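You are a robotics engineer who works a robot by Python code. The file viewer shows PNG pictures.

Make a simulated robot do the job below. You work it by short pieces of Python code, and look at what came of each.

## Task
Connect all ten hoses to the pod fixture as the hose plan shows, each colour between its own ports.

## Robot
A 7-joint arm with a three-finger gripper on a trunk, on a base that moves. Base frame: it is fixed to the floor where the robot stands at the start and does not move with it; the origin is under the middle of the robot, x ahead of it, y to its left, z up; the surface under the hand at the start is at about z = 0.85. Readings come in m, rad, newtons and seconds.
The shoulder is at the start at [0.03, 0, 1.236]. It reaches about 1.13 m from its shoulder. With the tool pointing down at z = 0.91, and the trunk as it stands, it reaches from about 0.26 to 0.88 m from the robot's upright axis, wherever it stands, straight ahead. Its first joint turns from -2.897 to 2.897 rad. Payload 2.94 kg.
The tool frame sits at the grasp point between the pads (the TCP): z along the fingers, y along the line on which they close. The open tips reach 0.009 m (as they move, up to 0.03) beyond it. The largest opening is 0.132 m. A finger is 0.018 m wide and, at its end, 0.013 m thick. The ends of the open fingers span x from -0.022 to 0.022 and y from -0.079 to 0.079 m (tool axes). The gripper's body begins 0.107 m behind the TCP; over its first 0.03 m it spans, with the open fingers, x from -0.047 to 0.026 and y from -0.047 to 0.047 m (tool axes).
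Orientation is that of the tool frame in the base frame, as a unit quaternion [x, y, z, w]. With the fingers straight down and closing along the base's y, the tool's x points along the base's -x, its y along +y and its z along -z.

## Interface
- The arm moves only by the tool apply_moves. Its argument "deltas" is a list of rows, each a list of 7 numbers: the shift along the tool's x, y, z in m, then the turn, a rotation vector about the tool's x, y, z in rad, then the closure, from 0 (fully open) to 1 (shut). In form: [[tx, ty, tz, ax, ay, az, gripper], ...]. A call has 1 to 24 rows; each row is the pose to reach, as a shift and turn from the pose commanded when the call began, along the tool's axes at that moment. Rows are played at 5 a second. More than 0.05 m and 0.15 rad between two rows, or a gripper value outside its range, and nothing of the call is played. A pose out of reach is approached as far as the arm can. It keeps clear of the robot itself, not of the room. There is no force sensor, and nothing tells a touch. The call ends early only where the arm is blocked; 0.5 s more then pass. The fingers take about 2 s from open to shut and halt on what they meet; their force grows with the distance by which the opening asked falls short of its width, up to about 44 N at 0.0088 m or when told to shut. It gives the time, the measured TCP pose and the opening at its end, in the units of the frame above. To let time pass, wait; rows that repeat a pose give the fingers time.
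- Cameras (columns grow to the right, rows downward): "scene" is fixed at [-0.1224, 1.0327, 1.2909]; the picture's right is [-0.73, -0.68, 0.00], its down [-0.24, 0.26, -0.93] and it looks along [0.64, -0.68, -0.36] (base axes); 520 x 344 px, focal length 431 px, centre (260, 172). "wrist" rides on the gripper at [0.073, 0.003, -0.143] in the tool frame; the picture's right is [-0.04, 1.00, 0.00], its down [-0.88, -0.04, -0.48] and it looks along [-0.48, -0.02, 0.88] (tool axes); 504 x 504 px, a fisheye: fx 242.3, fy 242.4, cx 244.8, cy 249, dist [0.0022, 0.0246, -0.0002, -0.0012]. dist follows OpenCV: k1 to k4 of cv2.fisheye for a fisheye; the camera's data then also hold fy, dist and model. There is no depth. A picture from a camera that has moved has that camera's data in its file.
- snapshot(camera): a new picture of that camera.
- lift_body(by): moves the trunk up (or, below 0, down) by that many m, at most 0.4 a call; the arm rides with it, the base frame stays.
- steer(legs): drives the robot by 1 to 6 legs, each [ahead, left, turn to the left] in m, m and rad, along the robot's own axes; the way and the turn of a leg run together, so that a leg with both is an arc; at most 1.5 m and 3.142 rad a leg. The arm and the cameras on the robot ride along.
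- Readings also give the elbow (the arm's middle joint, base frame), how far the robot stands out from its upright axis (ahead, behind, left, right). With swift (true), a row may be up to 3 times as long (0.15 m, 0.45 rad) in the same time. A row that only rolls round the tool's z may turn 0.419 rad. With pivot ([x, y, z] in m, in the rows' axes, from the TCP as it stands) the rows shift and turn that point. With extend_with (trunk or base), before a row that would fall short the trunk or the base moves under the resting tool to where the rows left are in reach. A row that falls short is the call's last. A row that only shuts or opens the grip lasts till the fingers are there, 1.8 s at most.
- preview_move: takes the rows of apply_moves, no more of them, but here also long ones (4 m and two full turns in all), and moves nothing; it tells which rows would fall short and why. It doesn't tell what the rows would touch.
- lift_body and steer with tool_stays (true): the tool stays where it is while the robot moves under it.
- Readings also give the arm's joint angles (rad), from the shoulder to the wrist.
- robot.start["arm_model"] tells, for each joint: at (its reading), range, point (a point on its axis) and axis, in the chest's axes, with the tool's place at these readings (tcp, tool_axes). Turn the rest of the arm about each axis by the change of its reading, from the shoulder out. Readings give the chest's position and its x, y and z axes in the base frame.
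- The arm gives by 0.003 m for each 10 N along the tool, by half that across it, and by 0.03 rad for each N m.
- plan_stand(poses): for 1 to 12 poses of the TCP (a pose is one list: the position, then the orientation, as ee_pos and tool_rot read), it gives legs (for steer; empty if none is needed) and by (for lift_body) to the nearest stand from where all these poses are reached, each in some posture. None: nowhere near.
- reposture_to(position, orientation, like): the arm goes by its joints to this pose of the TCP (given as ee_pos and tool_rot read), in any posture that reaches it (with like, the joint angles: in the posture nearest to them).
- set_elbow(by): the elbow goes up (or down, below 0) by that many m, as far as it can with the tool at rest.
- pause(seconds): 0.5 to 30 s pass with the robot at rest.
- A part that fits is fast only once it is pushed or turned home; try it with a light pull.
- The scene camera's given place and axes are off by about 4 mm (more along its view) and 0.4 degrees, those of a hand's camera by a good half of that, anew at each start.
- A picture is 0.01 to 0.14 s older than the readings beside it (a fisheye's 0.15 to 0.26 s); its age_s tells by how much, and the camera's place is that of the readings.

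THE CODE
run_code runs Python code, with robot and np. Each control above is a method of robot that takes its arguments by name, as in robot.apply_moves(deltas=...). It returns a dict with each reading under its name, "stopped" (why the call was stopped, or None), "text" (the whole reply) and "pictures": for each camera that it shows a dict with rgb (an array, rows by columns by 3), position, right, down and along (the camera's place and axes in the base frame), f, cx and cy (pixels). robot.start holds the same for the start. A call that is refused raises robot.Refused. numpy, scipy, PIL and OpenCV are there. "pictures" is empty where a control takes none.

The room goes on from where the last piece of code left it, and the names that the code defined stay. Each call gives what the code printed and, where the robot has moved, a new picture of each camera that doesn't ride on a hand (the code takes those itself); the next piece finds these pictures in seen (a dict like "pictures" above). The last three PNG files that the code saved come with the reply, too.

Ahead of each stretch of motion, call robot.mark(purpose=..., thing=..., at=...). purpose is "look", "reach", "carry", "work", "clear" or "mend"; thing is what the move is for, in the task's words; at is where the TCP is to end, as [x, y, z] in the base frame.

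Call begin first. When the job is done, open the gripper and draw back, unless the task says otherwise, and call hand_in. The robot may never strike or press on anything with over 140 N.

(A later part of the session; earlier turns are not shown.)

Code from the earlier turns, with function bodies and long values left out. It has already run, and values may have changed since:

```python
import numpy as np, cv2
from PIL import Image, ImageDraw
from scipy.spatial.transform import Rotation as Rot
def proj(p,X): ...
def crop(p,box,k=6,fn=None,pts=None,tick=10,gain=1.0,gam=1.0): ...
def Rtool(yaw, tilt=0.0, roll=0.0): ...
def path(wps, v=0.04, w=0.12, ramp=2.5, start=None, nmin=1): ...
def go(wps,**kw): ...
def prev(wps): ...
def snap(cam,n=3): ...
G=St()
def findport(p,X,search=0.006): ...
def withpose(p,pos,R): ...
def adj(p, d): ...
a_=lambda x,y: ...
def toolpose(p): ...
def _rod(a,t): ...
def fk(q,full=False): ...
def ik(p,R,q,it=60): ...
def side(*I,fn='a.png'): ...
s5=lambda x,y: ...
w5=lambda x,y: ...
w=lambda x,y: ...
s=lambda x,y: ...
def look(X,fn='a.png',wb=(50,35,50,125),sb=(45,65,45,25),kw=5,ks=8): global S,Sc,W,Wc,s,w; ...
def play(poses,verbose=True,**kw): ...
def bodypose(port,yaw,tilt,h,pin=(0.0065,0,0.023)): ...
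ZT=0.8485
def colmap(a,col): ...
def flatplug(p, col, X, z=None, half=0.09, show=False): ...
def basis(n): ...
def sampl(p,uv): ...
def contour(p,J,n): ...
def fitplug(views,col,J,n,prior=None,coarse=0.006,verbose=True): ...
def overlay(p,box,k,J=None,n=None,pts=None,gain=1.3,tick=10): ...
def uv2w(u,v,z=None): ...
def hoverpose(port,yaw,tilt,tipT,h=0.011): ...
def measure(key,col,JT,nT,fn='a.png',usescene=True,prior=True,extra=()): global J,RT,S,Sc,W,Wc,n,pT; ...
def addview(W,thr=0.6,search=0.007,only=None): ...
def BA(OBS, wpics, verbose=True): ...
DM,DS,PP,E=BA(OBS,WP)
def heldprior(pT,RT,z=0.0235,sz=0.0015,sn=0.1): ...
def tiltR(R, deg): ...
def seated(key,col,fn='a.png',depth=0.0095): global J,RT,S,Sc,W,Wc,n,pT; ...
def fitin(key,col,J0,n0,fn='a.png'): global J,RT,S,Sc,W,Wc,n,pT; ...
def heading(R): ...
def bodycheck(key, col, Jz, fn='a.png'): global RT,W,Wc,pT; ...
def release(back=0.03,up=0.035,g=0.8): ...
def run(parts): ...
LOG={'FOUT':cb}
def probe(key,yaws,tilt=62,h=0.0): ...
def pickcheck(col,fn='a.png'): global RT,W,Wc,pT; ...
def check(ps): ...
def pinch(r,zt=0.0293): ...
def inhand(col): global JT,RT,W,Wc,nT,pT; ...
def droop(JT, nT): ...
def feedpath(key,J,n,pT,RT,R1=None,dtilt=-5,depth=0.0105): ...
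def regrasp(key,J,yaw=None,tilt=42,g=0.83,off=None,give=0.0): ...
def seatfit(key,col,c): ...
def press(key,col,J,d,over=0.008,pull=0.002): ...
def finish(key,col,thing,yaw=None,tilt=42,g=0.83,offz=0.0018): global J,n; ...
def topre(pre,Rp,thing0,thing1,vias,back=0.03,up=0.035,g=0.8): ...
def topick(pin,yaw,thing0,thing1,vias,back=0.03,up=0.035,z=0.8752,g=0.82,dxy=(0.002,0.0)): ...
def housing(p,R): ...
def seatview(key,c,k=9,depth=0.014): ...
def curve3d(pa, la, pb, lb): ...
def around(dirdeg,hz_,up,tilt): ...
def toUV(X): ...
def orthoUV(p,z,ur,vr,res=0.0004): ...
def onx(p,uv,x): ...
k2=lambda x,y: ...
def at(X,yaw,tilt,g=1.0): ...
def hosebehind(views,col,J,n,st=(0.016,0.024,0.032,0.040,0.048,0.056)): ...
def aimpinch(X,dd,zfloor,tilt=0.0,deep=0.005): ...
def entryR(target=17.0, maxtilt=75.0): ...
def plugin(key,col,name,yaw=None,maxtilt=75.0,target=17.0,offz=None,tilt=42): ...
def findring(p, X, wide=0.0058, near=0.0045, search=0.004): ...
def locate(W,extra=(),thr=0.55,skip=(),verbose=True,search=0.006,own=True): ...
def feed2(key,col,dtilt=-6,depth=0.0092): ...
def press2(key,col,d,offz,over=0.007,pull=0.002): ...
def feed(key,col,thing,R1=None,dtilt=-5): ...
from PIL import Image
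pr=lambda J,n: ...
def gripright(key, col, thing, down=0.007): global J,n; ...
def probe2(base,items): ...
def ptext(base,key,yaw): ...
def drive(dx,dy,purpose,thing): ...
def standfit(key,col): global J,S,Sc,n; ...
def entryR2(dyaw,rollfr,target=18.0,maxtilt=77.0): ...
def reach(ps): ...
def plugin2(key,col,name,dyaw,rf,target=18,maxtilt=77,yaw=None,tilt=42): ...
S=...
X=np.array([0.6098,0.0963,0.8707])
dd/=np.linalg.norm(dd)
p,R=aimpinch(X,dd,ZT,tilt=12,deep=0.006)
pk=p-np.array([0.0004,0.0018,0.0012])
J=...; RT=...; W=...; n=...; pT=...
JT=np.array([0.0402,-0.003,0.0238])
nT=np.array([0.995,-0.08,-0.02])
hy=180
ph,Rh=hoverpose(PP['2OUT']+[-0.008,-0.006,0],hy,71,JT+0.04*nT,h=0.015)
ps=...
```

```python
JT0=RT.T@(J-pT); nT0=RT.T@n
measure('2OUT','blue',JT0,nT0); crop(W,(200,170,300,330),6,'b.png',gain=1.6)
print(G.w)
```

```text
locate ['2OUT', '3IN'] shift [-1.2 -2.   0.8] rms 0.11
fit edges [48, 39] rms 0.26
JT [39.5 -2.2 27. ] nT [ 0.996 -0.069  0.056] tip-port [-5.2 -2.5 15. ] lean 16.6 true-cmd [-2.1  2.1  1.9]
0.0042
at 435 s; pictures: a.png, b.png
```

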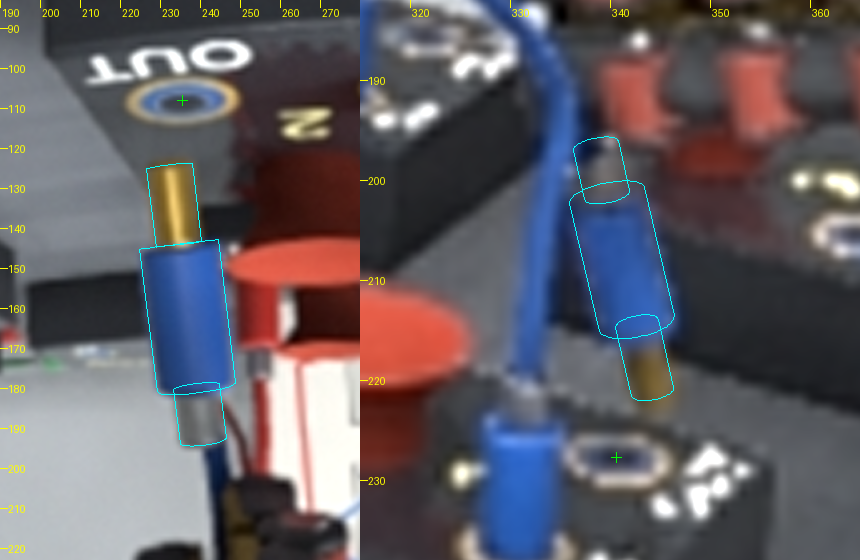

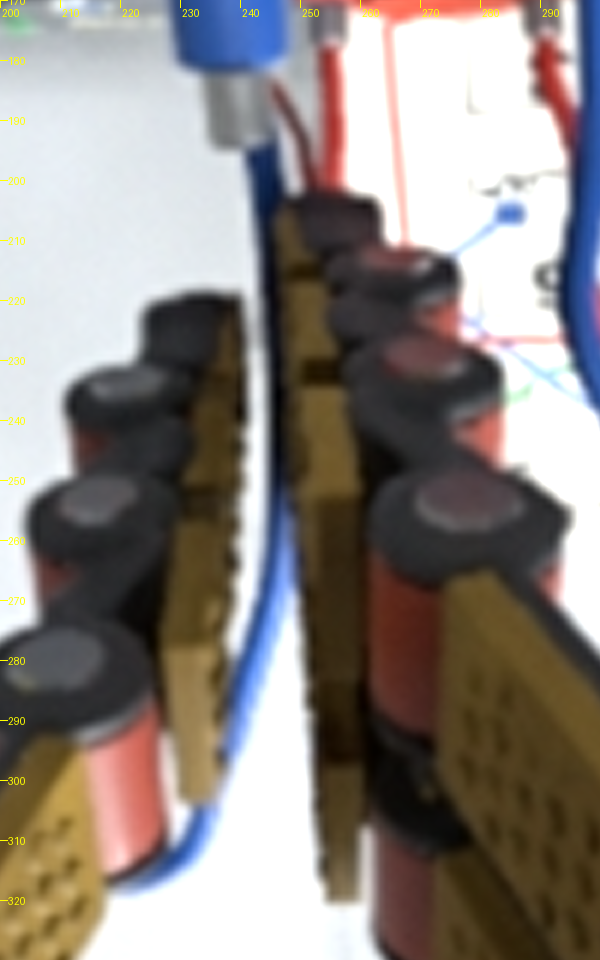

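```python
J=J+np.array([-0.0005,-0.0002,-0.0003])
plugin2('2OUT','blue','blue',0,0.8,target=17.5)
```

```text
tilt 69.5 lean 17.7
t=437.3 p=[0.2603 0.4016 0.9786] err(mm)=[-1.6  2.3  1.6] rot(deg)=[0.22 0.04 0.13] w=0.0042 q=[-1.37 -0.04  1.6   1.09  1.57 -1.15 -0.46]
locate ['2OUT', '3IN'] shift [-1.8 -0.2  0.5] rms 0.14
fit edges [36, 29] rms 0.20
JT [38.3 -2.2 24.6] tip-port [ 0.   0.2 -1.4] lean 13.6 true-cmd [-2.3  2.1  1.9]
t=438.6 p=[0.2564 0.4007 0.9728] err(mm)=[-1.8  2.5  1. ] rot(deg)=[0.11 0.11 0.13] w=0.0042 q=[-1.33 -0.1   1.55  1.17  1.65 -1.   -0.55]
locate ['2OUT', '3IN'] shift [-0.2  0.   0.4] rms 0.04
fit edges [28, 30] rms 0.18
JT [38.4 -2.1 22.2] tip-port [-0.1  0.1 -5.9] lean 2.6 true-cmd [-0.6  3.   3.3]
True
t=441.7 p=[0.2495 0.3971 0.943 ] err(mm)=[-0.4 -0.6  1.5] rot(deg)=[ 0.2  -0.09  0.44] w=0.0220 q=[-1.24 -0.09  1.41  1.27  1.86 -0.72 -0.82]
locate ['2OUT', '3IN'] shift [-1.6  1.3 -0.2] rms 0.17
fit edges [30] rms 0.19
depth 4.4 JT [ 0.6  4.2 15.1] true-cmd [-0.8  0.8  2.5]
t=444.4 p=[0.2481 0.4019 0.937 ] err(mm)=[-0.8  2.1 10.8] rot(deg)=[ 0.17 -0.71  0.19] w=0.0136 q=[-1.24 -0.05  1.41  1.25  1.85 -0.73 -0.8 ]
t=445.1 p=[0.2497 0.4007 0.9365] err(mm)=[ 0.8  0.9 -1.1] rot(deg)=[0.2  0.06 0.44] w=0.0136 q=[-1.24 -0.07  1.41  1.27  1.85 -0.72 -0.8 ]
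travel 7.7, give on push 9.5, rise on pull -0.11, give on pull -2.1, depth 13.2
at 445 s; pictures: scene, b.png, a.png
```

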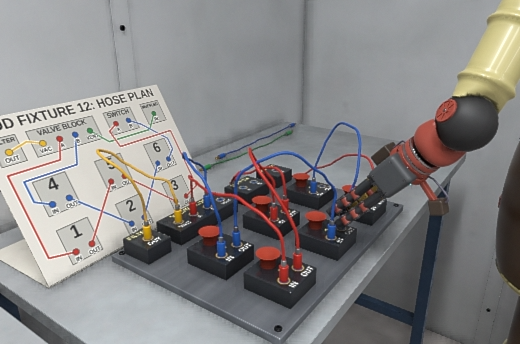

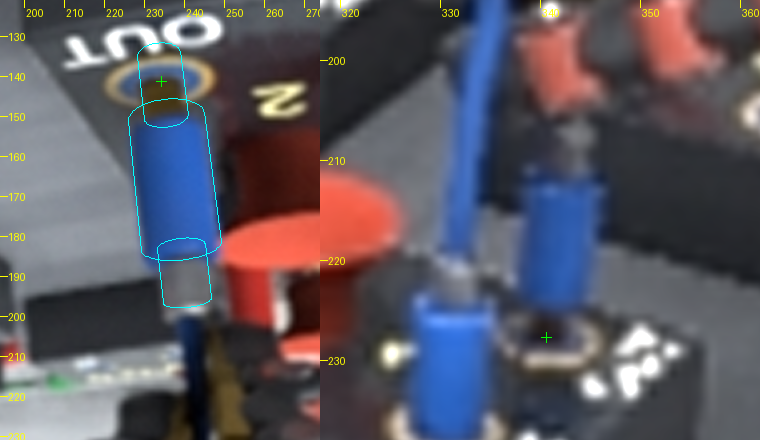

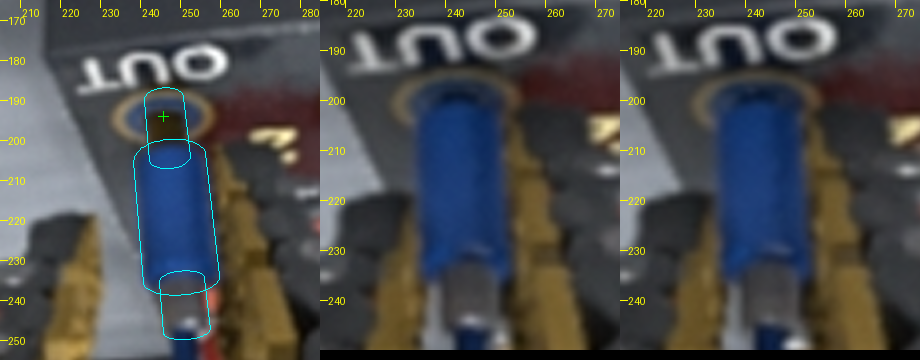

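```python
W=snap('wrist',5); c=locate(W,skip=('2OUT',)); LOG['2OUT']=c
ims=[]
for k,col in (('2OUT','blue'),('4IN','blue'),('VB','blue'),('5OUT','red'),('2IN','blue')):
    if k not in LOG: continue
    c=LOG[k]; u=proj(c[0],PP[k]); print(k,round(seatfit(k,col,c),1),np.degrees(np.arccos(-c[2][2,2])).round(1))
    ims.append(crop(c[0],(u[0]-16,u[1]-12,u[0]+16,u[1]+50),9,gain=2.0,tick=0,pts=[u-[u[0]-16-int(u[0]-16),u[1]-12-int(u[1]-12)]*np.array(0),proj(c[0],PP[k]+0.007*(-c[2][:,2]*[1,1,0])/np.linalg.norm(c[2][:2,2])),proj(c[0],PP[k]+[0,0,0.026]+0.007*(-c[2][:,2]*[1,1,0])/np.linalg.norm(c[2][:2,2]))]))
side(*ims)
```

```text
locate ['2OUT', '3IN'] shift [-1.2  0.9  0.5] rms 0.14
2OUT 13.2 41.8
4IN 14.2 44.7
VB 14.4 41.9
5OUT 14.4 41.7
2IN 14.2 41.8
at 445 s; pictures: a.png
```

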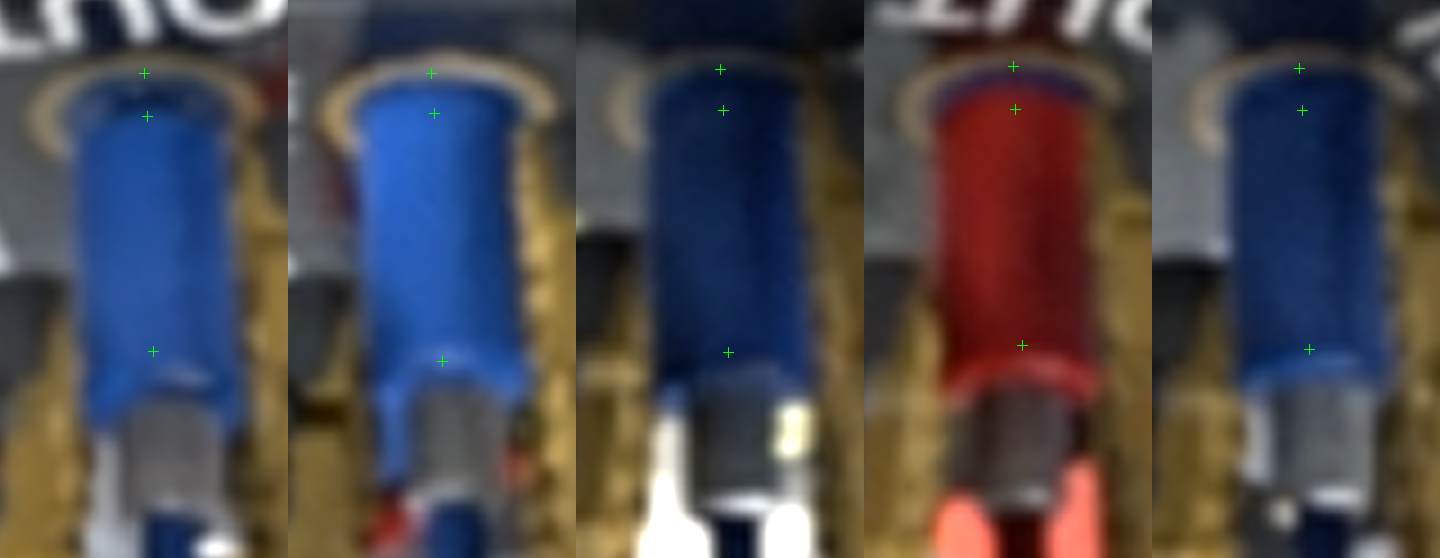

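```python
def repress(key,col,over,offz,dxy=(0,0),pull=0.002):
    # from the light-pull state: push 'over' beyond the resting height, then pull lightly again
    R=G.cR; c0=G.cp.copy(); rest=c0+[dxy[0],dxy[1],-pull]; z0=locate(snap('wrist',2),skip=(key,),verbose=False)[1][2]
    robot.mark(purpose='work',thing='%s plug in %s'%(col,key),at=[float(x) for x in rest])
    q=path([(rest+[0,0,-over],R,1.0)],v=0.0045,ramp=1.0); play(q+q[-1:])
    Wb=snap('wrist',2); ca=locate(Wb,skip=(key,),verbose=False); dz=ca[1][2]-z0
    c=rest+[0,0,pull+min(dz,0)]; play([(c+[0,0,-0.004],R,1.0),(c,R,1.0),(c,R,1.0)])
    Wd=snap('wrist',3); cb=locate(Wd,skip=(key,),verbose=False); LOG[key]=cb
    print('travel %.1f, rise on pull %.2f, give on pull %.1f, depth %.1f'%(-dz*1000,(cb[1]-ca[1])[2]*1000,(cb[1][2]-c[2]-offz)*1000,seatfit(key,col,cb)))
    side(crop(Wb,(215,180,275,250),8,gain=2),crop(Wd,(215,180,275,250),8,gain=2))
repress('2OUT','blue',0.014,0.0025,dxy=(0.0005,-0.0005))
```

```text
t=446.4 p=[0.2485 0.4007 0.9338] err(mm)=[-0.9  1.4 12.2] rot(deg)=[ 0.21 -0.71  0.08] w=0.0136 q=[-1.24 -0.04  1.41  1.25  1.84 -0.73 -0.79]
t=447.1 p=[0.2508 0.4002 0.9328] err(mm)=[ 1.4  0.9 -2. ] rot(deg)=[0.2  0.16 0.44] w=0.0136 q=[-1.24 -0.06  1.4   1.27  1.84 -0.71 -0.79]
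travel 2.8, rise on pull -1.07, give on pull -3.2, depth 15.0
at 447 s; pictures: scene, a.png
```

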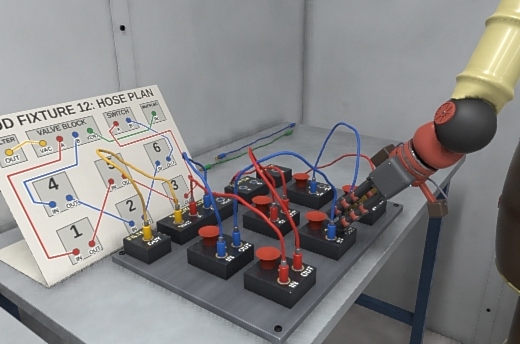

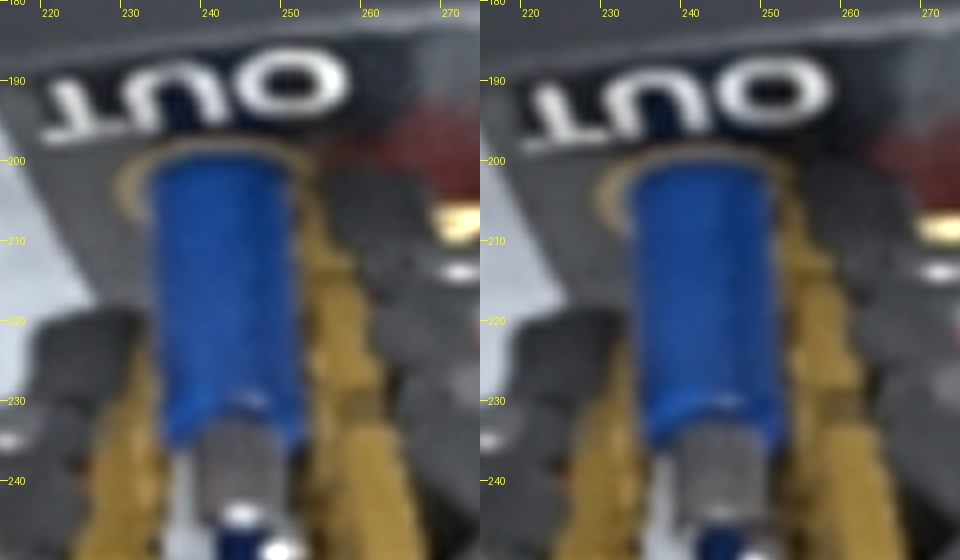

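```python
COL={'3OUT':'red','VAC':'yellow','FOUT':'yellow','2IN':'blue','4OUT':'blue','5IN':'red','1OUT':'red','VA':'red','1IN':'red','VB':'blue','4IN':'blue','6IN':'blue','5OUT':'red','2OUT':'blue','3IN':'red','VENT':'green','MIN':'green','SA':'red','SB':'blue','6OUT':'blue'}
print(list(LOG))
def portview(k,c,gain=2.0):
    u=proj(c[0],PP[k]); x0,y0=u[0]-16,u[1]-12; a=c[0]['rgb'].astype(np.float32); kk=7
    uu,vv=np.meshgrid(x0+np.arange(32*kk)/kk,y0+np.arange(62*kk)/kk); im=cv2.remap(a,uu.astype(np.float32),vv.astype(np.float32),cv2.INTER_CUBIC)
    im=im*min(3,170/np.percentile(im[40:150].max(2),85))
    I=Image.fromarray(np.clip(im,0,255).astype(np.uint8)); D=ImageDraw.Draw(I); h=-c[2][:,2]*[1,1,0]; h/=np.linalg.norm(h)
    for z in (0,0.026):
        q=(proj(c[0],PP[k]+0.007*h+[0,0,z])-[x0,y0])*kk; D.line([(0,q[1]),(30,q[1])],fill=(0,255,0)); D.line([(194,q[1]),(224,q[1])],fill=(0,255,0))
    D.text((4,410),'%s %.1f t%.0f'%(k,seatfit(k,COL[k],c),np.degrees(np.arccos(-c[2][2,2]))),fill=(255,255,0)); return I
ims=[portview(k,c) for k,c in LOG.items()]
side(*ims[:7],fn='a.png'); side(*ims[7:],fn='b.png')
```

```text
['FOUT', '2IN', '4OUT', '5IN', '1OUT', 'VA', '1IN', 'VB', '4IN', '6IN', '5OUT', '2OUT']
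at 447 s; pictures: a.png, b.png
```

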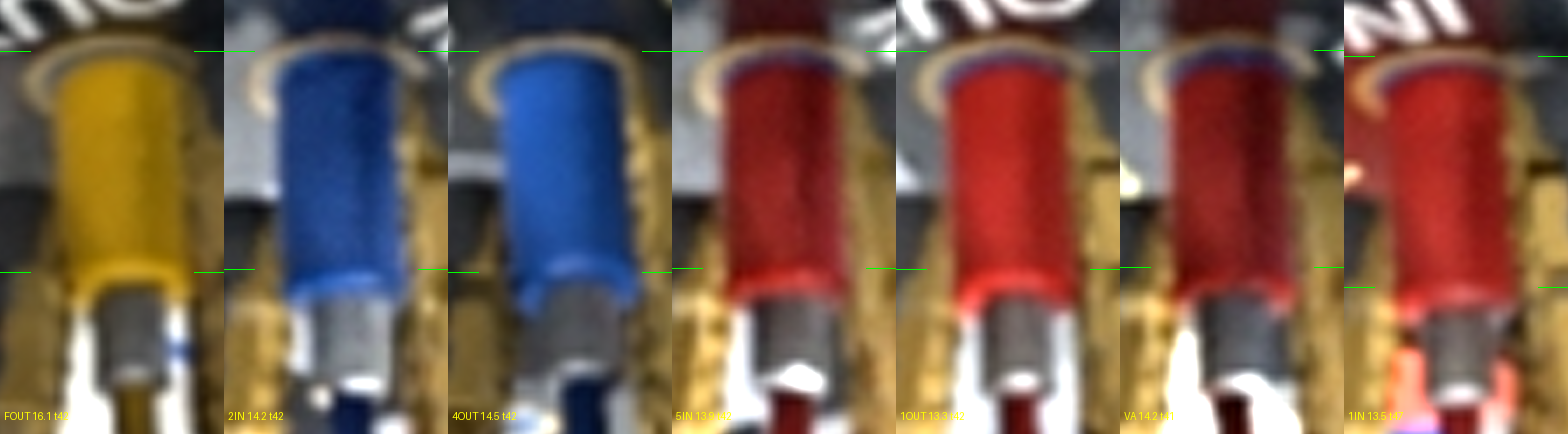

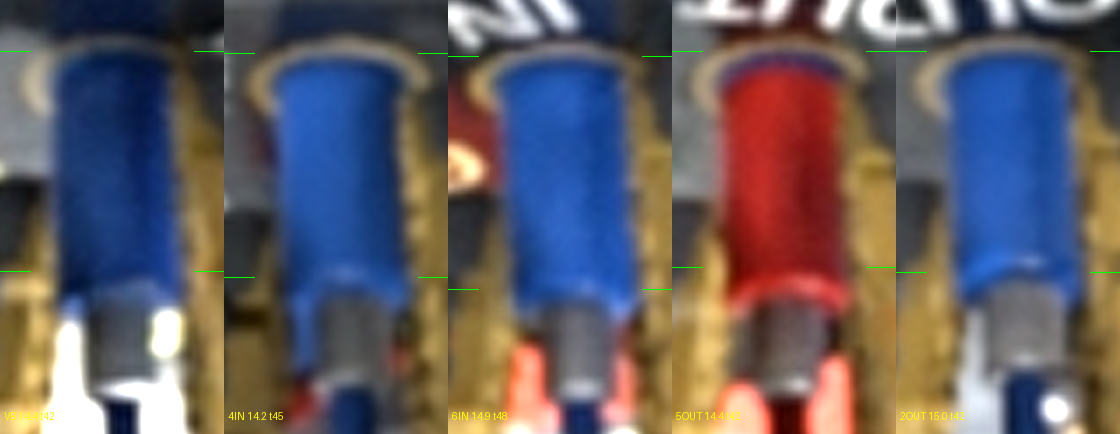

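```python
pre=np.array([0.652,0.32,ZT+0.083])
ok=topre(pre,Rtool(284),'blue plug in 2OUT','free end of the red hose from 5 OUT',
  [(np.array([0.205,0.395,1.06]),Rtool(181,33)),(np.array([0.26,0.385,1.18]),Rtool(192,12)),(np.array([0.45,0.35,1.17]),Rtool(236,0)),(np.array([0.63,0.322,1.04]),Rtool(278,0))])
print(ok)
if ok:
    W=snap('wrist',2); S=snap('scene',8); Sc=adj(S,DS); Wc,pT,RT=locate(W)
    r=flatplug(Wc,'red',(0.665,0.268)); print(r,((pT-G.cp)*1000).round(1))
    crop(W,(130,90,370,360),3.5,'a.png',gain=1.2,tick=20); crop(S,(130,110,400,300),5.5,'b.png',tick=20)
```

```text
preview would fall short: row 12, 13, 14, 15, 16, 17, 18, 19, 20, 21, 22, 23, 24 (row 12: joint 5 at its end (1 is at the shoulder); short by 0.024 m and 0.122 rad; another posture of the arm reaches the last pose; with extend_with the robot looks for a place from which the rows are in reach)
False
at 447 s; pictures: scene
```

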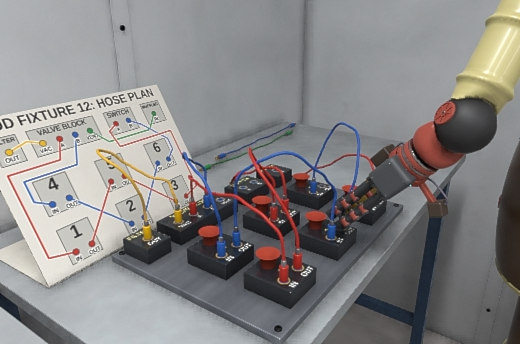

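```python
def toprepath(pre,Rp,vias,back=0.03,up=0.035,g=0.8):
    a,w1=release(back,up,g=0.82)
    p1=path([w1,(vias[0][0],vias[0][1],0.8)],start=a[-1],v=0.046,w=0.14,ramp=1.5)
    p2=path([(p,R,g) for p,R in vias[1:]]+[(pre,Rp,g)],start=p1[-1],v=0.046,w=0.145,ramp=2)
    return a+p1+p2
res=[]
for h1,t1,h2,t2 in [(190,42,215,40),(190,42,225,30),(195,40,235,35),(185,42,205,30),(190,45,220,50),(190,42,215,20),(200,42,240,45),(195,35,225,20)]:
    vias=[(np.array([0.21,0.39,1.06]),Rtool(h1,t1)),(np.array([0.28,0.375,1.185]),Rtool(h2,t2)),(np.array([0.46,0.345,1.175]),Rtool(max(h2+15,245),t2*0.4)),(np.array([0.63,0.322,1.04]),Rtool(280,0))]
    ps=toprepath(pre,Rtool(284),vias); print(h1,t1,h2,t2,len(ps),reach(ps))
```

```text
190 42 215 40 26 False
190 42 225 30 26 False
195 40 235 35 27 False
185 42 205 30 27 False
190 45 220 50 26 True
190 42 215 20 26 False
200 42 240 45 28 True
195 35 225 20 26 False
at 447 s; pictures: scene
```

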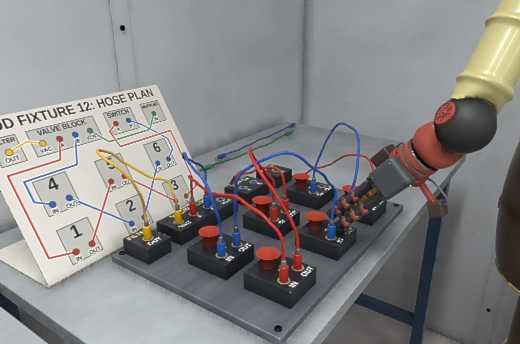

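```python
vias=[(np.array([0.205,0.392,1.075]),Rtool(196,43)),(np.array([0.265,0.38,1.19]),Rtool(232,48)),(np.array([0.46,0.345,1.18]),Rtool(254,19)),(np.array([0.63,0.322,1.04]),Rtool(280,0))]
ok=topre(pre,Rtool(284),'blue plug in 2OUT','free end of the red hose from 5 OUT',vias)
print(ok)
if ok:
    W=snap('wrist',2); S=snap('scene',8); Sc=adj(S,DS); Wc,pT,RT=locate(W)
    r=flatplug(Wc,'red',(0.665,0.268)); print(r,((pT-G.cp)*1000).round(1))
    crop(W,(130,90,370,360),3.5,'a.png',gain=1.2,tick=20); crop(S,(130,110,400,300),5.5,'b.png',tick=20)
```

```text
t=449.8 p=[0.205  0.3935 1.0763] err(mm)=[-0.6  0.4 -0.2] rot(deg)=[-0.15  0.11  0.01] w=0.0413 q=[-1.29 -0.39  1.19  1.66  1.87 -0.65 -1.07]
t=454.5 p=[0.6513 0.3209 0.9338] err(mm)=[-1.3 -0.2  0.8] rot(deg)=[-0.16 -0.02  0.13] w=0.0260 q=[-0.46  1.22 -0.1   0.98  0.    1.04 -1.36]
True
locate ['SB', 'MIN', '6OUT'] shift [ 0.7  0.  -0.1] rms 0.18
{'C': array([0.66880848, 0.27205864, 0.8555    ]), 'n': array([ 0.48890142, -0.87233904, -0.        ]), 'yaw': -60.73159948812204, 'pin': array([0.64284276, 0.31826237, 0.8485    ]), 'hyaw': -56.39247111379822, 'sc': 0.6629273295402527} [-0.6 -0.2  2.3]
at 455 s; pictures: scene, a.png, b.png
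```

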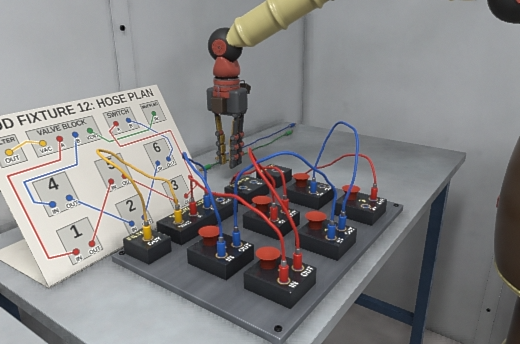

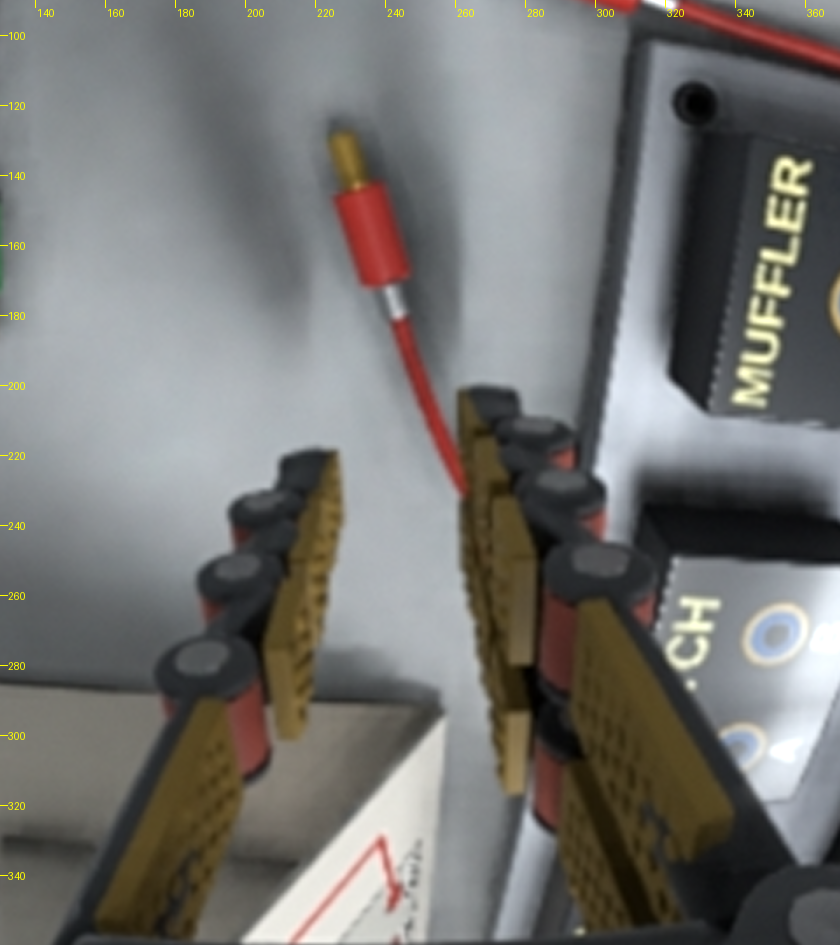

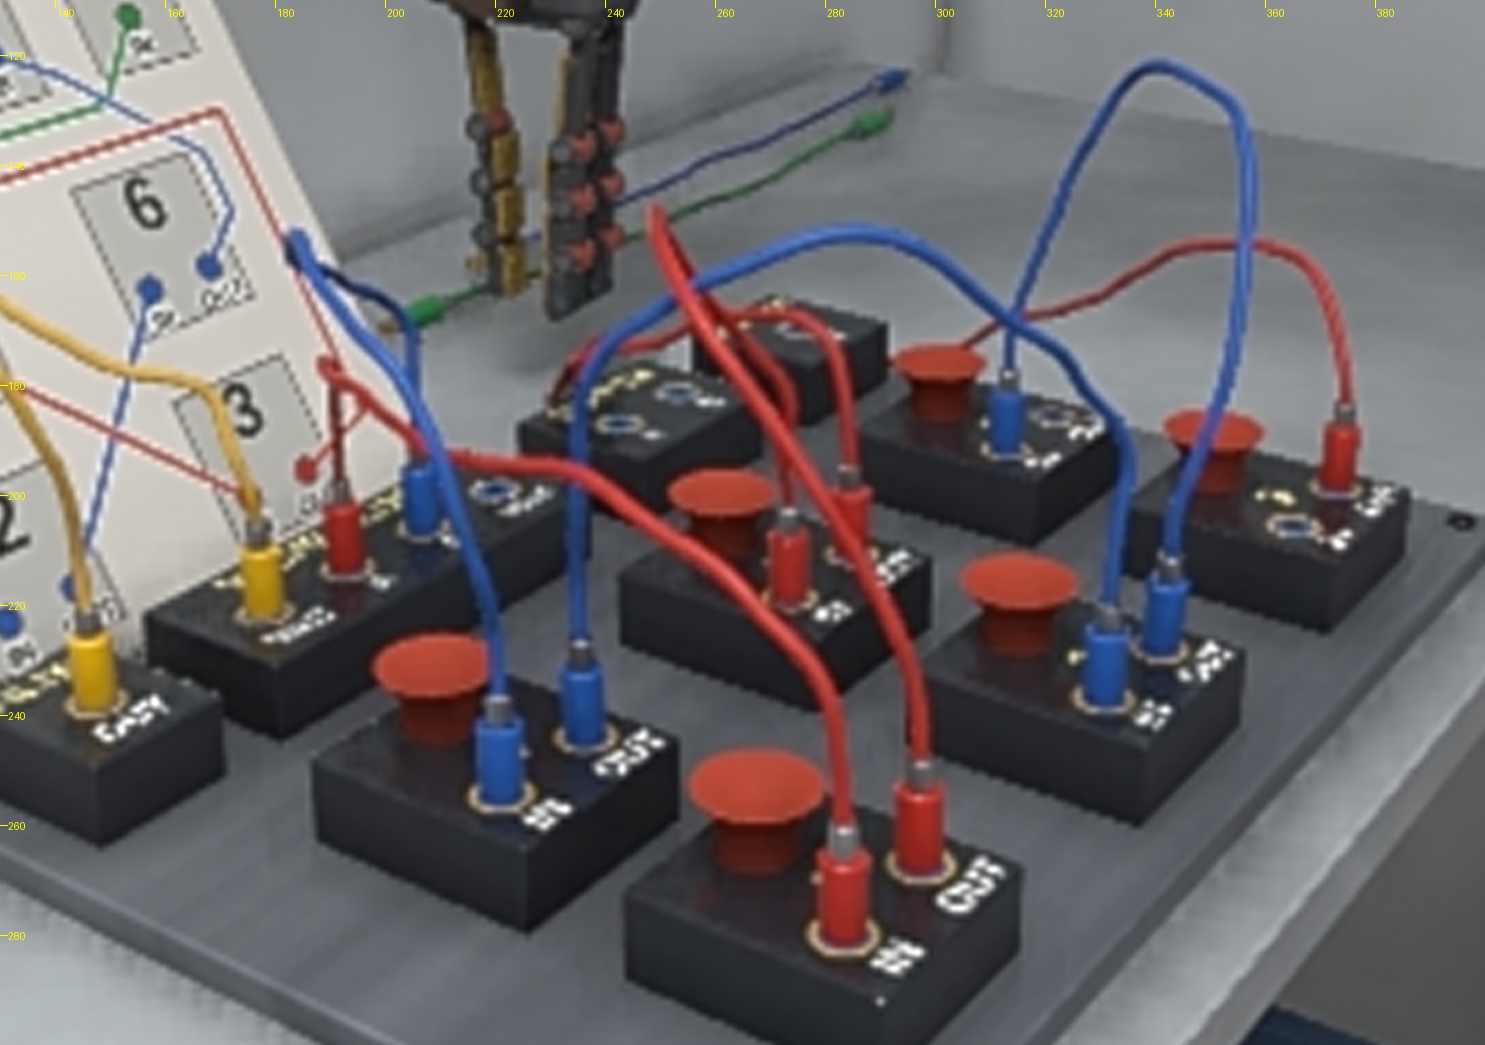

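```python
S=snap('scene',16); Sc=adj(S,DS)
def rect(p,k,res=0.0001,zr=(-0.008,0.042),hw=0.013):
    P=PP[k]; h=(p['position']-P)*[1,1,0]; h/=np.linalg.norm(h); e=np.cross([0,0,1.],h)
    zs=np.arange(zr[1],zr[0],-res); ts=np.arange(-hw,hw,res)
    Q=P+0.007*h+ts[None,:,None]*e+zs[:,None,None]*np.array([0,0,1.]); uv=proj(p,Q).astype(np.float32)
    return cv2.remap(np.ascontiguousarray(p['rgb'],dtype=np.float32),uv[...,0],uv[...,1],cv2.INTER_LANCZOS4),zs
def heights(p,keys,fn=('a.png','b.png')):
    ims=[]
    for k in keys:
        im,zs=rect(p,k,res=0.000125); I=Image.fromarray(np.clip(im*1.25,0,255).astype(np.uint8)); D=ImageDraw.Draw(I)
        for z in (0,0.026): 
            y=(zs[0]-z)/0.000125; D.line([(0,y),(35,y)],fill=(0,255,0)); D.line([(I.width-35,y),(I.width,y)],fill=(0,255,0))
        D.text((3,3),k,fill=(255,255,0)); ims.append(I)
    m=(len(ims)+1)//2; side(*ims[:m],fn=fn[0]); side(*ims[m:],fn=fn[1])
heights(Sc,['1IN','1OUT','5IN','5OUT','VA','3OUT','FOUT','VAC','4IN','4OUT','2IN','2OUT','6IN','VB'])
```

```text
at 455 s; pictures: a.png, b.png
```

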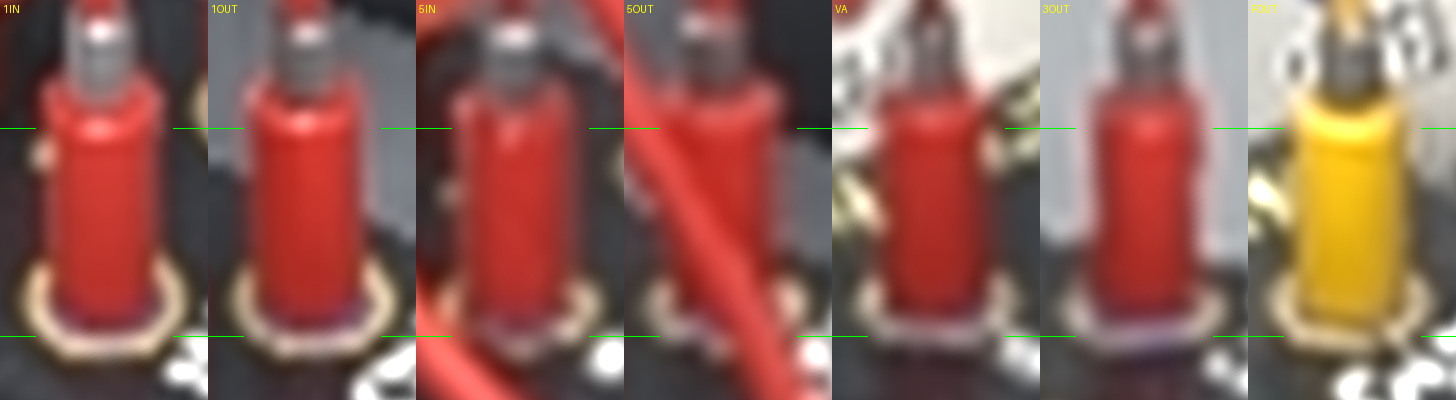

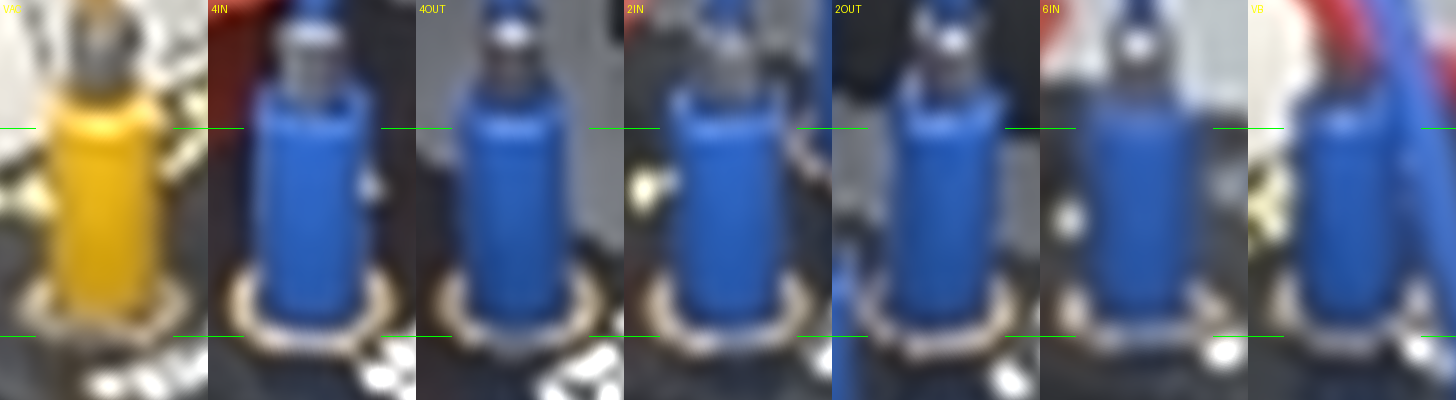

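```python
pk=r['pin']+r['n']*0.001+[0,0,0.0318]-(pT-G.cp); Rp=Rtool(302.5)
ps=path([(pk+[0,0,0.022],Rp,0.83),(pk,Rp,0.86)],v=0.025,w=0.13,ramp=1.3)+[(pk,Rp,1.0)]
if check(ps):
    robot.mark(purpose='reach',thing='free end of the red hose from 5 OUT',at=[float(x) for x in pk]); play(ps)
    W=snap('wrist',2); Wc,pT,RT=locate(W,verbose=False)
    J,n=fitplug([Wc],'red',pT+RT@[0.04,0,0.0235],RT@[1,0,0],lambda J,n:np.array([(J[2]-ZT-0.0085)/0.0015,(n[2]+0.05)/0.06])); JT=RT.T@(J-pT); nT=RT.T@n; print(JT*1000,nT,(pT-G.cp)*1000)
    side(overlay(Wc,(180,110,310,290),4,J,n,tick=20))
    print([ (uv,X.round(3)) for uv,X in curve3d(Sc,[(340,121),(350,124),(356,135),(355,165),(325,142),(316,162)],Sc,[(0,0),(1,1)])])
```

```text
t=457.9 p=[0.6441 0.319  0.8813] err(mm)=[-0.5  0.3  1.8] rot(deg)=[-0.2   0.11  0.01] w=0.0027 q=[-0.46  1.25 -0.06  0.97 -0.    0.97 -1.68]
fit edges [48] rms 0.12
[39.11713225 -1.40844605 24.37050361] [0.99759661 0.02631887 0.06409618] [0.22076627 0.21340422 2.60827303]
<string>:6: RuntimeWarning: invalid value encountered in divide
[]
at 458 s; pictures: scene, a.png
```

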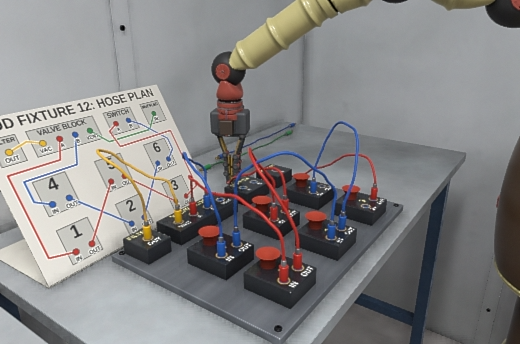

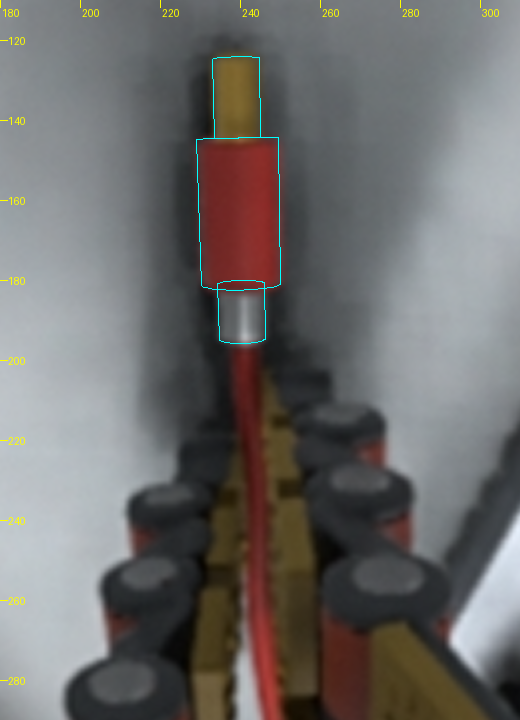

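```python
JT=np.array([0.0392,-0.0038,0.0232]); nT=np.array([0.995,-0.08,0.0])
hy=178
ph,Rh=hoverpose(PP['3IN']+[-0.007,-0.001,0],hy,71,JT+0.04*nT,h=0.015)
ps=path([(np.array([0.635,0.318,0.97]),Rtool(298,8),1.0),(np.array([0.545,0.30,1.11]),Rtool(270,15),1.0),(np.array([0.41,0.275,1.18]),Rtool(228,20),1.0),(np.array([0.285,0.265,1.17]),Rtool(190,30),1.0),(np.array([0.25,0.272,1.09]),Rtool(hy,55),1.0),(ph+[-0.003,-0.002,0.02],Rtool(hy,70),1.0),(ph,Rh,1.0)],v=0.035,w=0.13,ramp=2.5)
R1=Rtool(hy,77)@Rot.from_euler('z',0.06).as_matrix(); pe=PP['3IN']-R1@(JT+0.04*nT)
print(len(ps),reach(ps+[(pe,R1,1.0)]))
if check(ps+[(pe,R1,1.0)]):
    robot.mark(purpose='carry',thing='red hose to 3 IN',at=[float(x) for x in ph]); play(ps)
    measure('3IN','red',JT,nT); crop(S,(220,80,480,270),5,'b.png',tick=20)
```

```text
28 True
t=466.3 p=[0.2696 0.2897 0.9945] err(mm)=[-1.2  0.1  1.1] rot(deg)=[0.1  0.22 0.09] w=0.0027 q=[-1.29  0.14  1.12  1.77 -1.78  1.21  3.02]
locate ['3IN'] shift [-0.5  0.5 -1.3] rms 0.06
fit edges [41, 43] rms 0.28
JT [38.6 -2.2 28.6] nT [ 0.972 -0.069  0.227] tip-port [ 5.2  0.1 12.2] lean 7.5 true-cmd [-0.9 -0.7  1. ]
at 467 s; pictures: scene, a.png, b.png
```

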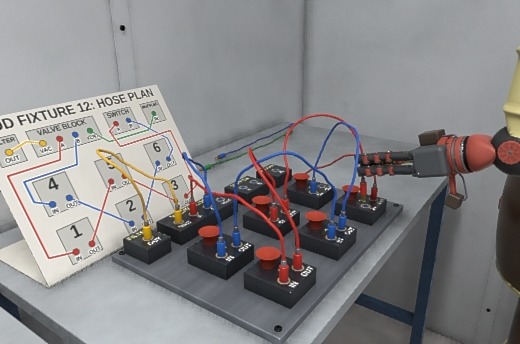

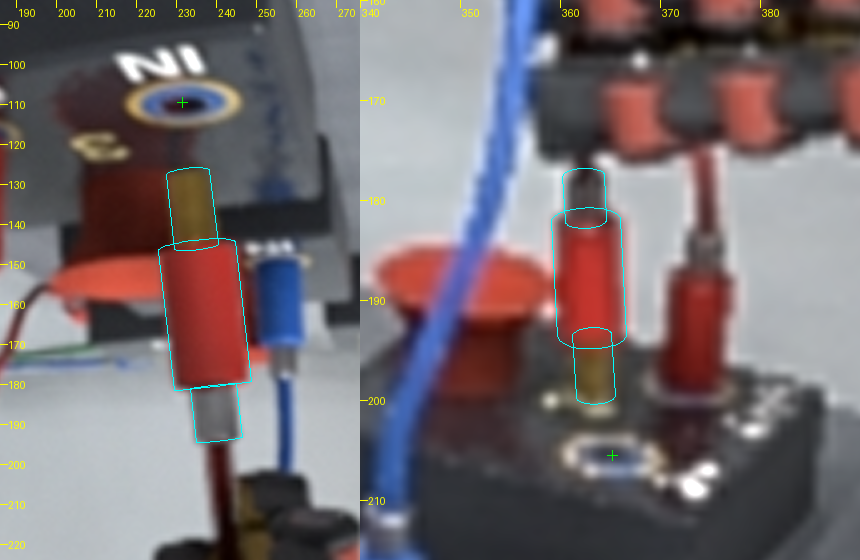

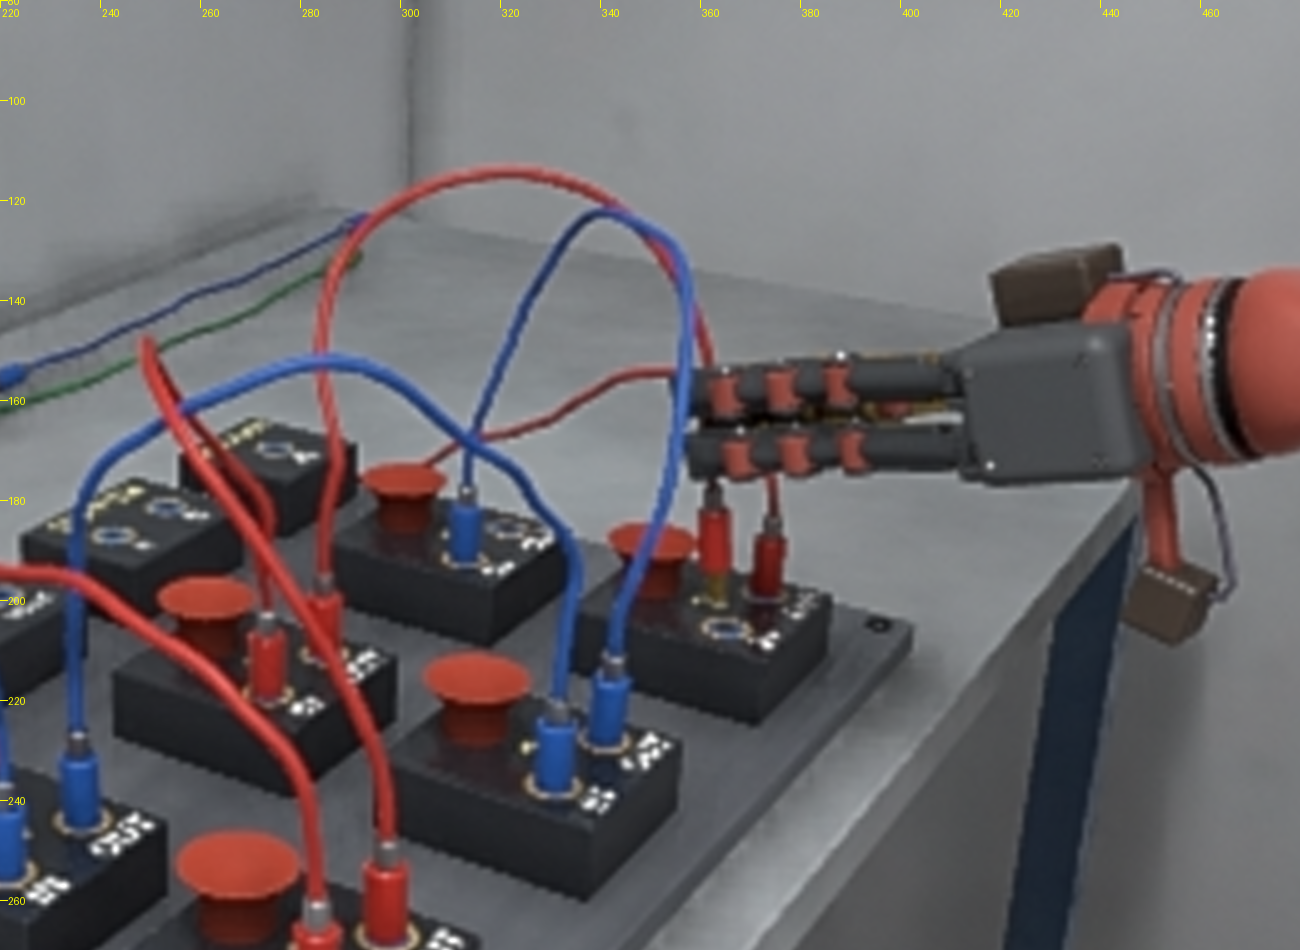

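```python
plugin2('3IN','red','red',0,0.8,target=17)
```

```text
tilt 60.5 lean 16.8
t=468.6 p=[0.2782 0.2831 0.9799] err(mm)=[-2.1 -1.2  1.2] rot(deg)=[-0.28  0.1   0.2 ] w=0.0027 q=[-1.21  0.06  1.08  1.82 -1.79  1.    2.99]
locate ['3IN'] shift [ 0.   1.1 -0.1] rms 0.05
fit edges [31, 33] rms 0.23
JT [37.8 -2.4 28.7] tip-port [ 0.  -0.2 -0.8] lean 14.9 true-cmd [-1.5  0.2  3. ]
not caught
False
at 469 s; pictures: scene, b.png
```

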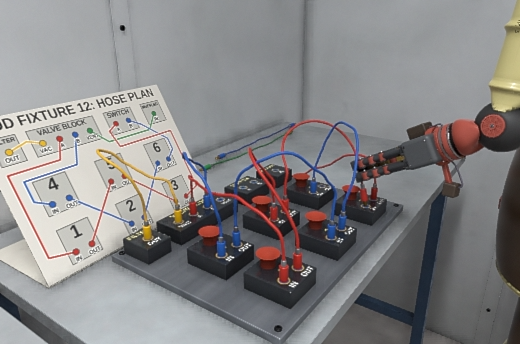

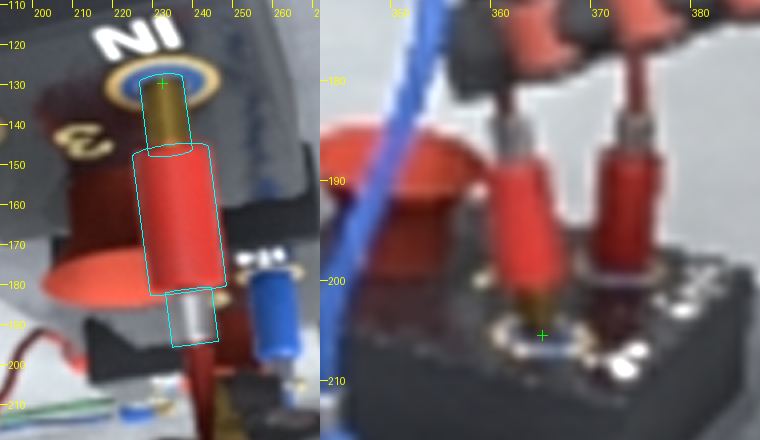

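```python
p1=G.cp+[0,0,-0.0013]; play([(p1,G.cR,1.0)],verbose=False); pT=pT+[0,0,-0.0011]; J=J+[0,0,-0.0008]
ok=feed2('3IN','red',dtilt=G.dt); print(ok,n)
```

```text
t=470.1 p=[0.2715 0.2854 0.9745] err(mm)=[-0.4  1.9  2.7] rot(deg)=[ 0.02 -0.3   0.34] w=0.0027 q=[-1.2   0.05  1.08  1.83 -1.79  0.95  2.99]
locate ['3IN'] shift [ 0.7 -0.3  1.4] rms 0.07
fit edges [25, 22] rms 0.21
JT [37.6 -2.3 26.9] tip-port [ 0.  -0.3 -6.4] lean 1.7 true-cmd [0.5 0.6 4.7]
True [-0.0083282  -0.02784324 -0.99957761]
at 470 s; pictures: scene, a.png
```

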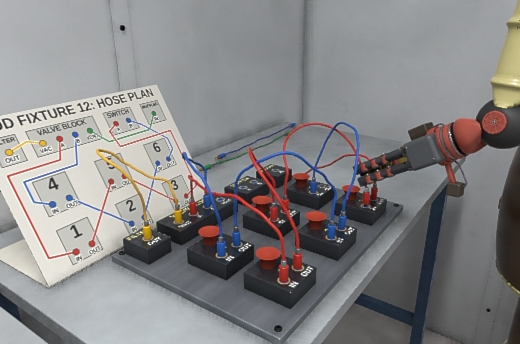

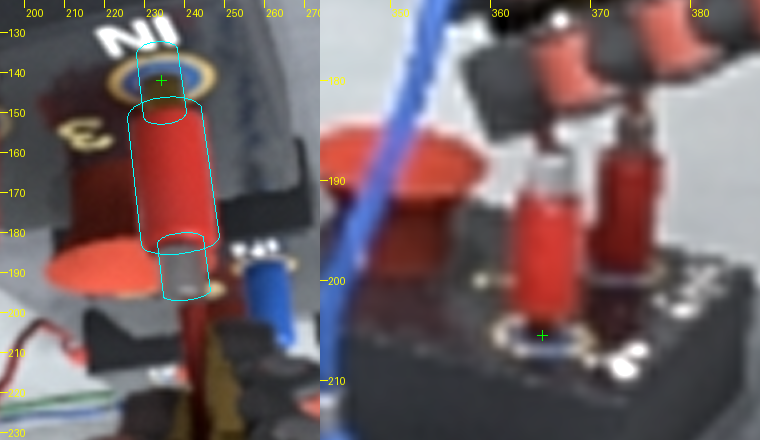

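```python
press.__defaults__=(0.0100,0.002); press2.__defaults__=(0.009,0.002)
finish('3IN','red','red plug in 3IN',yaw=180,offz=0.0027)
```

```text
t=472.5 p=[0.2632 0.2818 0.9411] err(mm)=[-1.  -0.8  0.1] rot(deg)=[ 0.15 -0.09 -0.07] w=0.0225 q=[-1.1   0.04  1.    1.87 -1.79  0.66  2.82]
locate ['3IN'] shift [-0.2  0.7 -0.3] rms 0.04
fit edges [28] rms 0.15
depth 6.8 JT [ 0.6  0.8 17.7] true-cmd [-0.9  0.1  2.5]
t=475.2 p=[0.2645 0.2836 0.9357] err(mm)=[ 0.1  0.5 11.5] rot(deg)=[ 0.06 -1.07 -0.47] w=0.0136 q=[-1.11  0.06  1.03  1.83 -1.79  0.68  2.83]
t=476.0 p=[0.2649 0.2836 0.9359] err(mm)=[0.5 0.5 0.4] rot(deg)=[-0.11 -0.56 -0.04] w=0.0136 q=[-1.1   0.05  1.03  1.85 -1.8   0.67  2.83]
travel 7.4, give on push 9.3, rise on pull -1.37, give on pull -3.4, depth 14.9
at 476 s; pictures: scene, a.png
```

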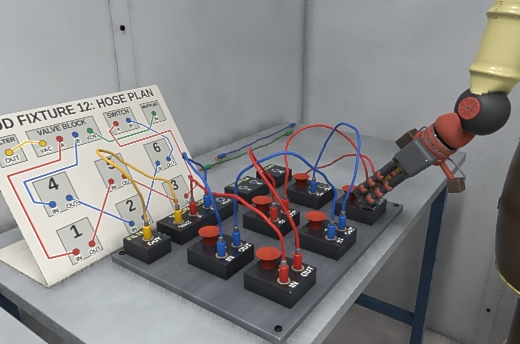

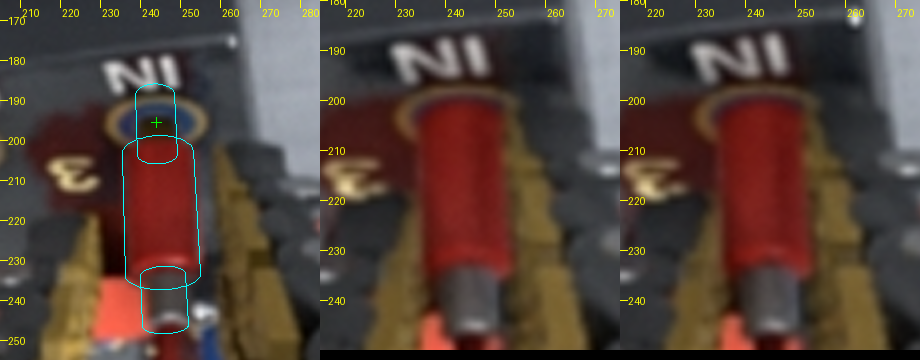

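```python
side(*[portview(k,LOG[k]) for k in ('3IN','5OUT','5IN','1OUT','VA','1IN')])
```

```text
at 476 s; pictures: a.png
```

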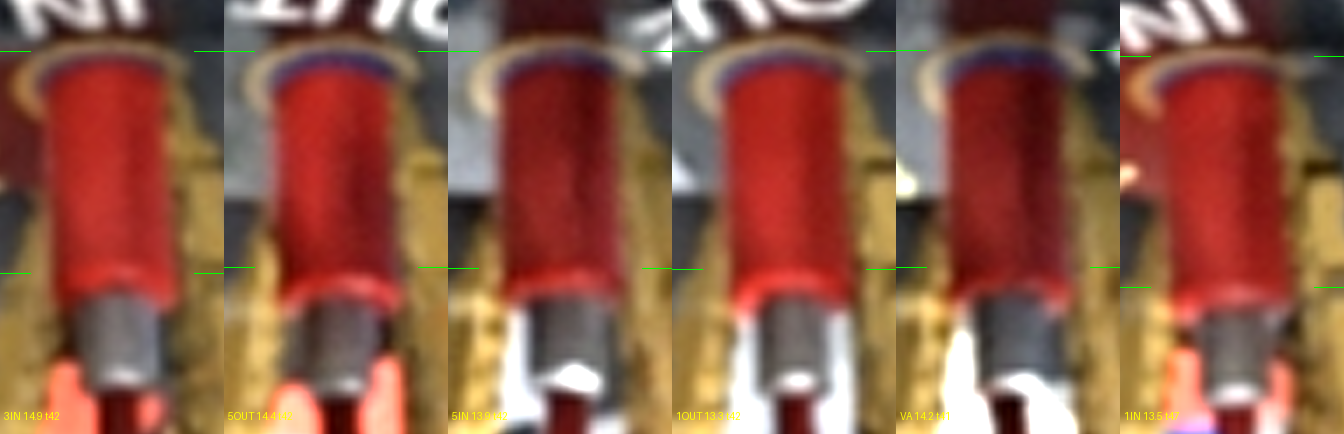

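```python
z0=G.p[2]; c=G.cp+[0,0,0.0025]; play([(c,G.cR,1.0)]*2); print('rise',(G.p[2]-z0)*1000)
W=snap('wrist',3); c2=locate(W,skip=('3IN',)); side(portview('3IN',LOG['3IN']),portview('3IN',c2))
```

```text
t=476.5 p=[0.2646 0.282  0.9354] err(mm)=[ 0.2 -1.1 -2.6] rot(deg)=[ 0.15 -0.31 -0.07] w=0.0136 q=[-1.1   0.04  1.03  1.85 -1.8   0.66  2.83]
rise -0.49999999999994493
locate [] shift [0. 0. 0.] rms 0.00
at 477 s; pictures: scene, a.png
```

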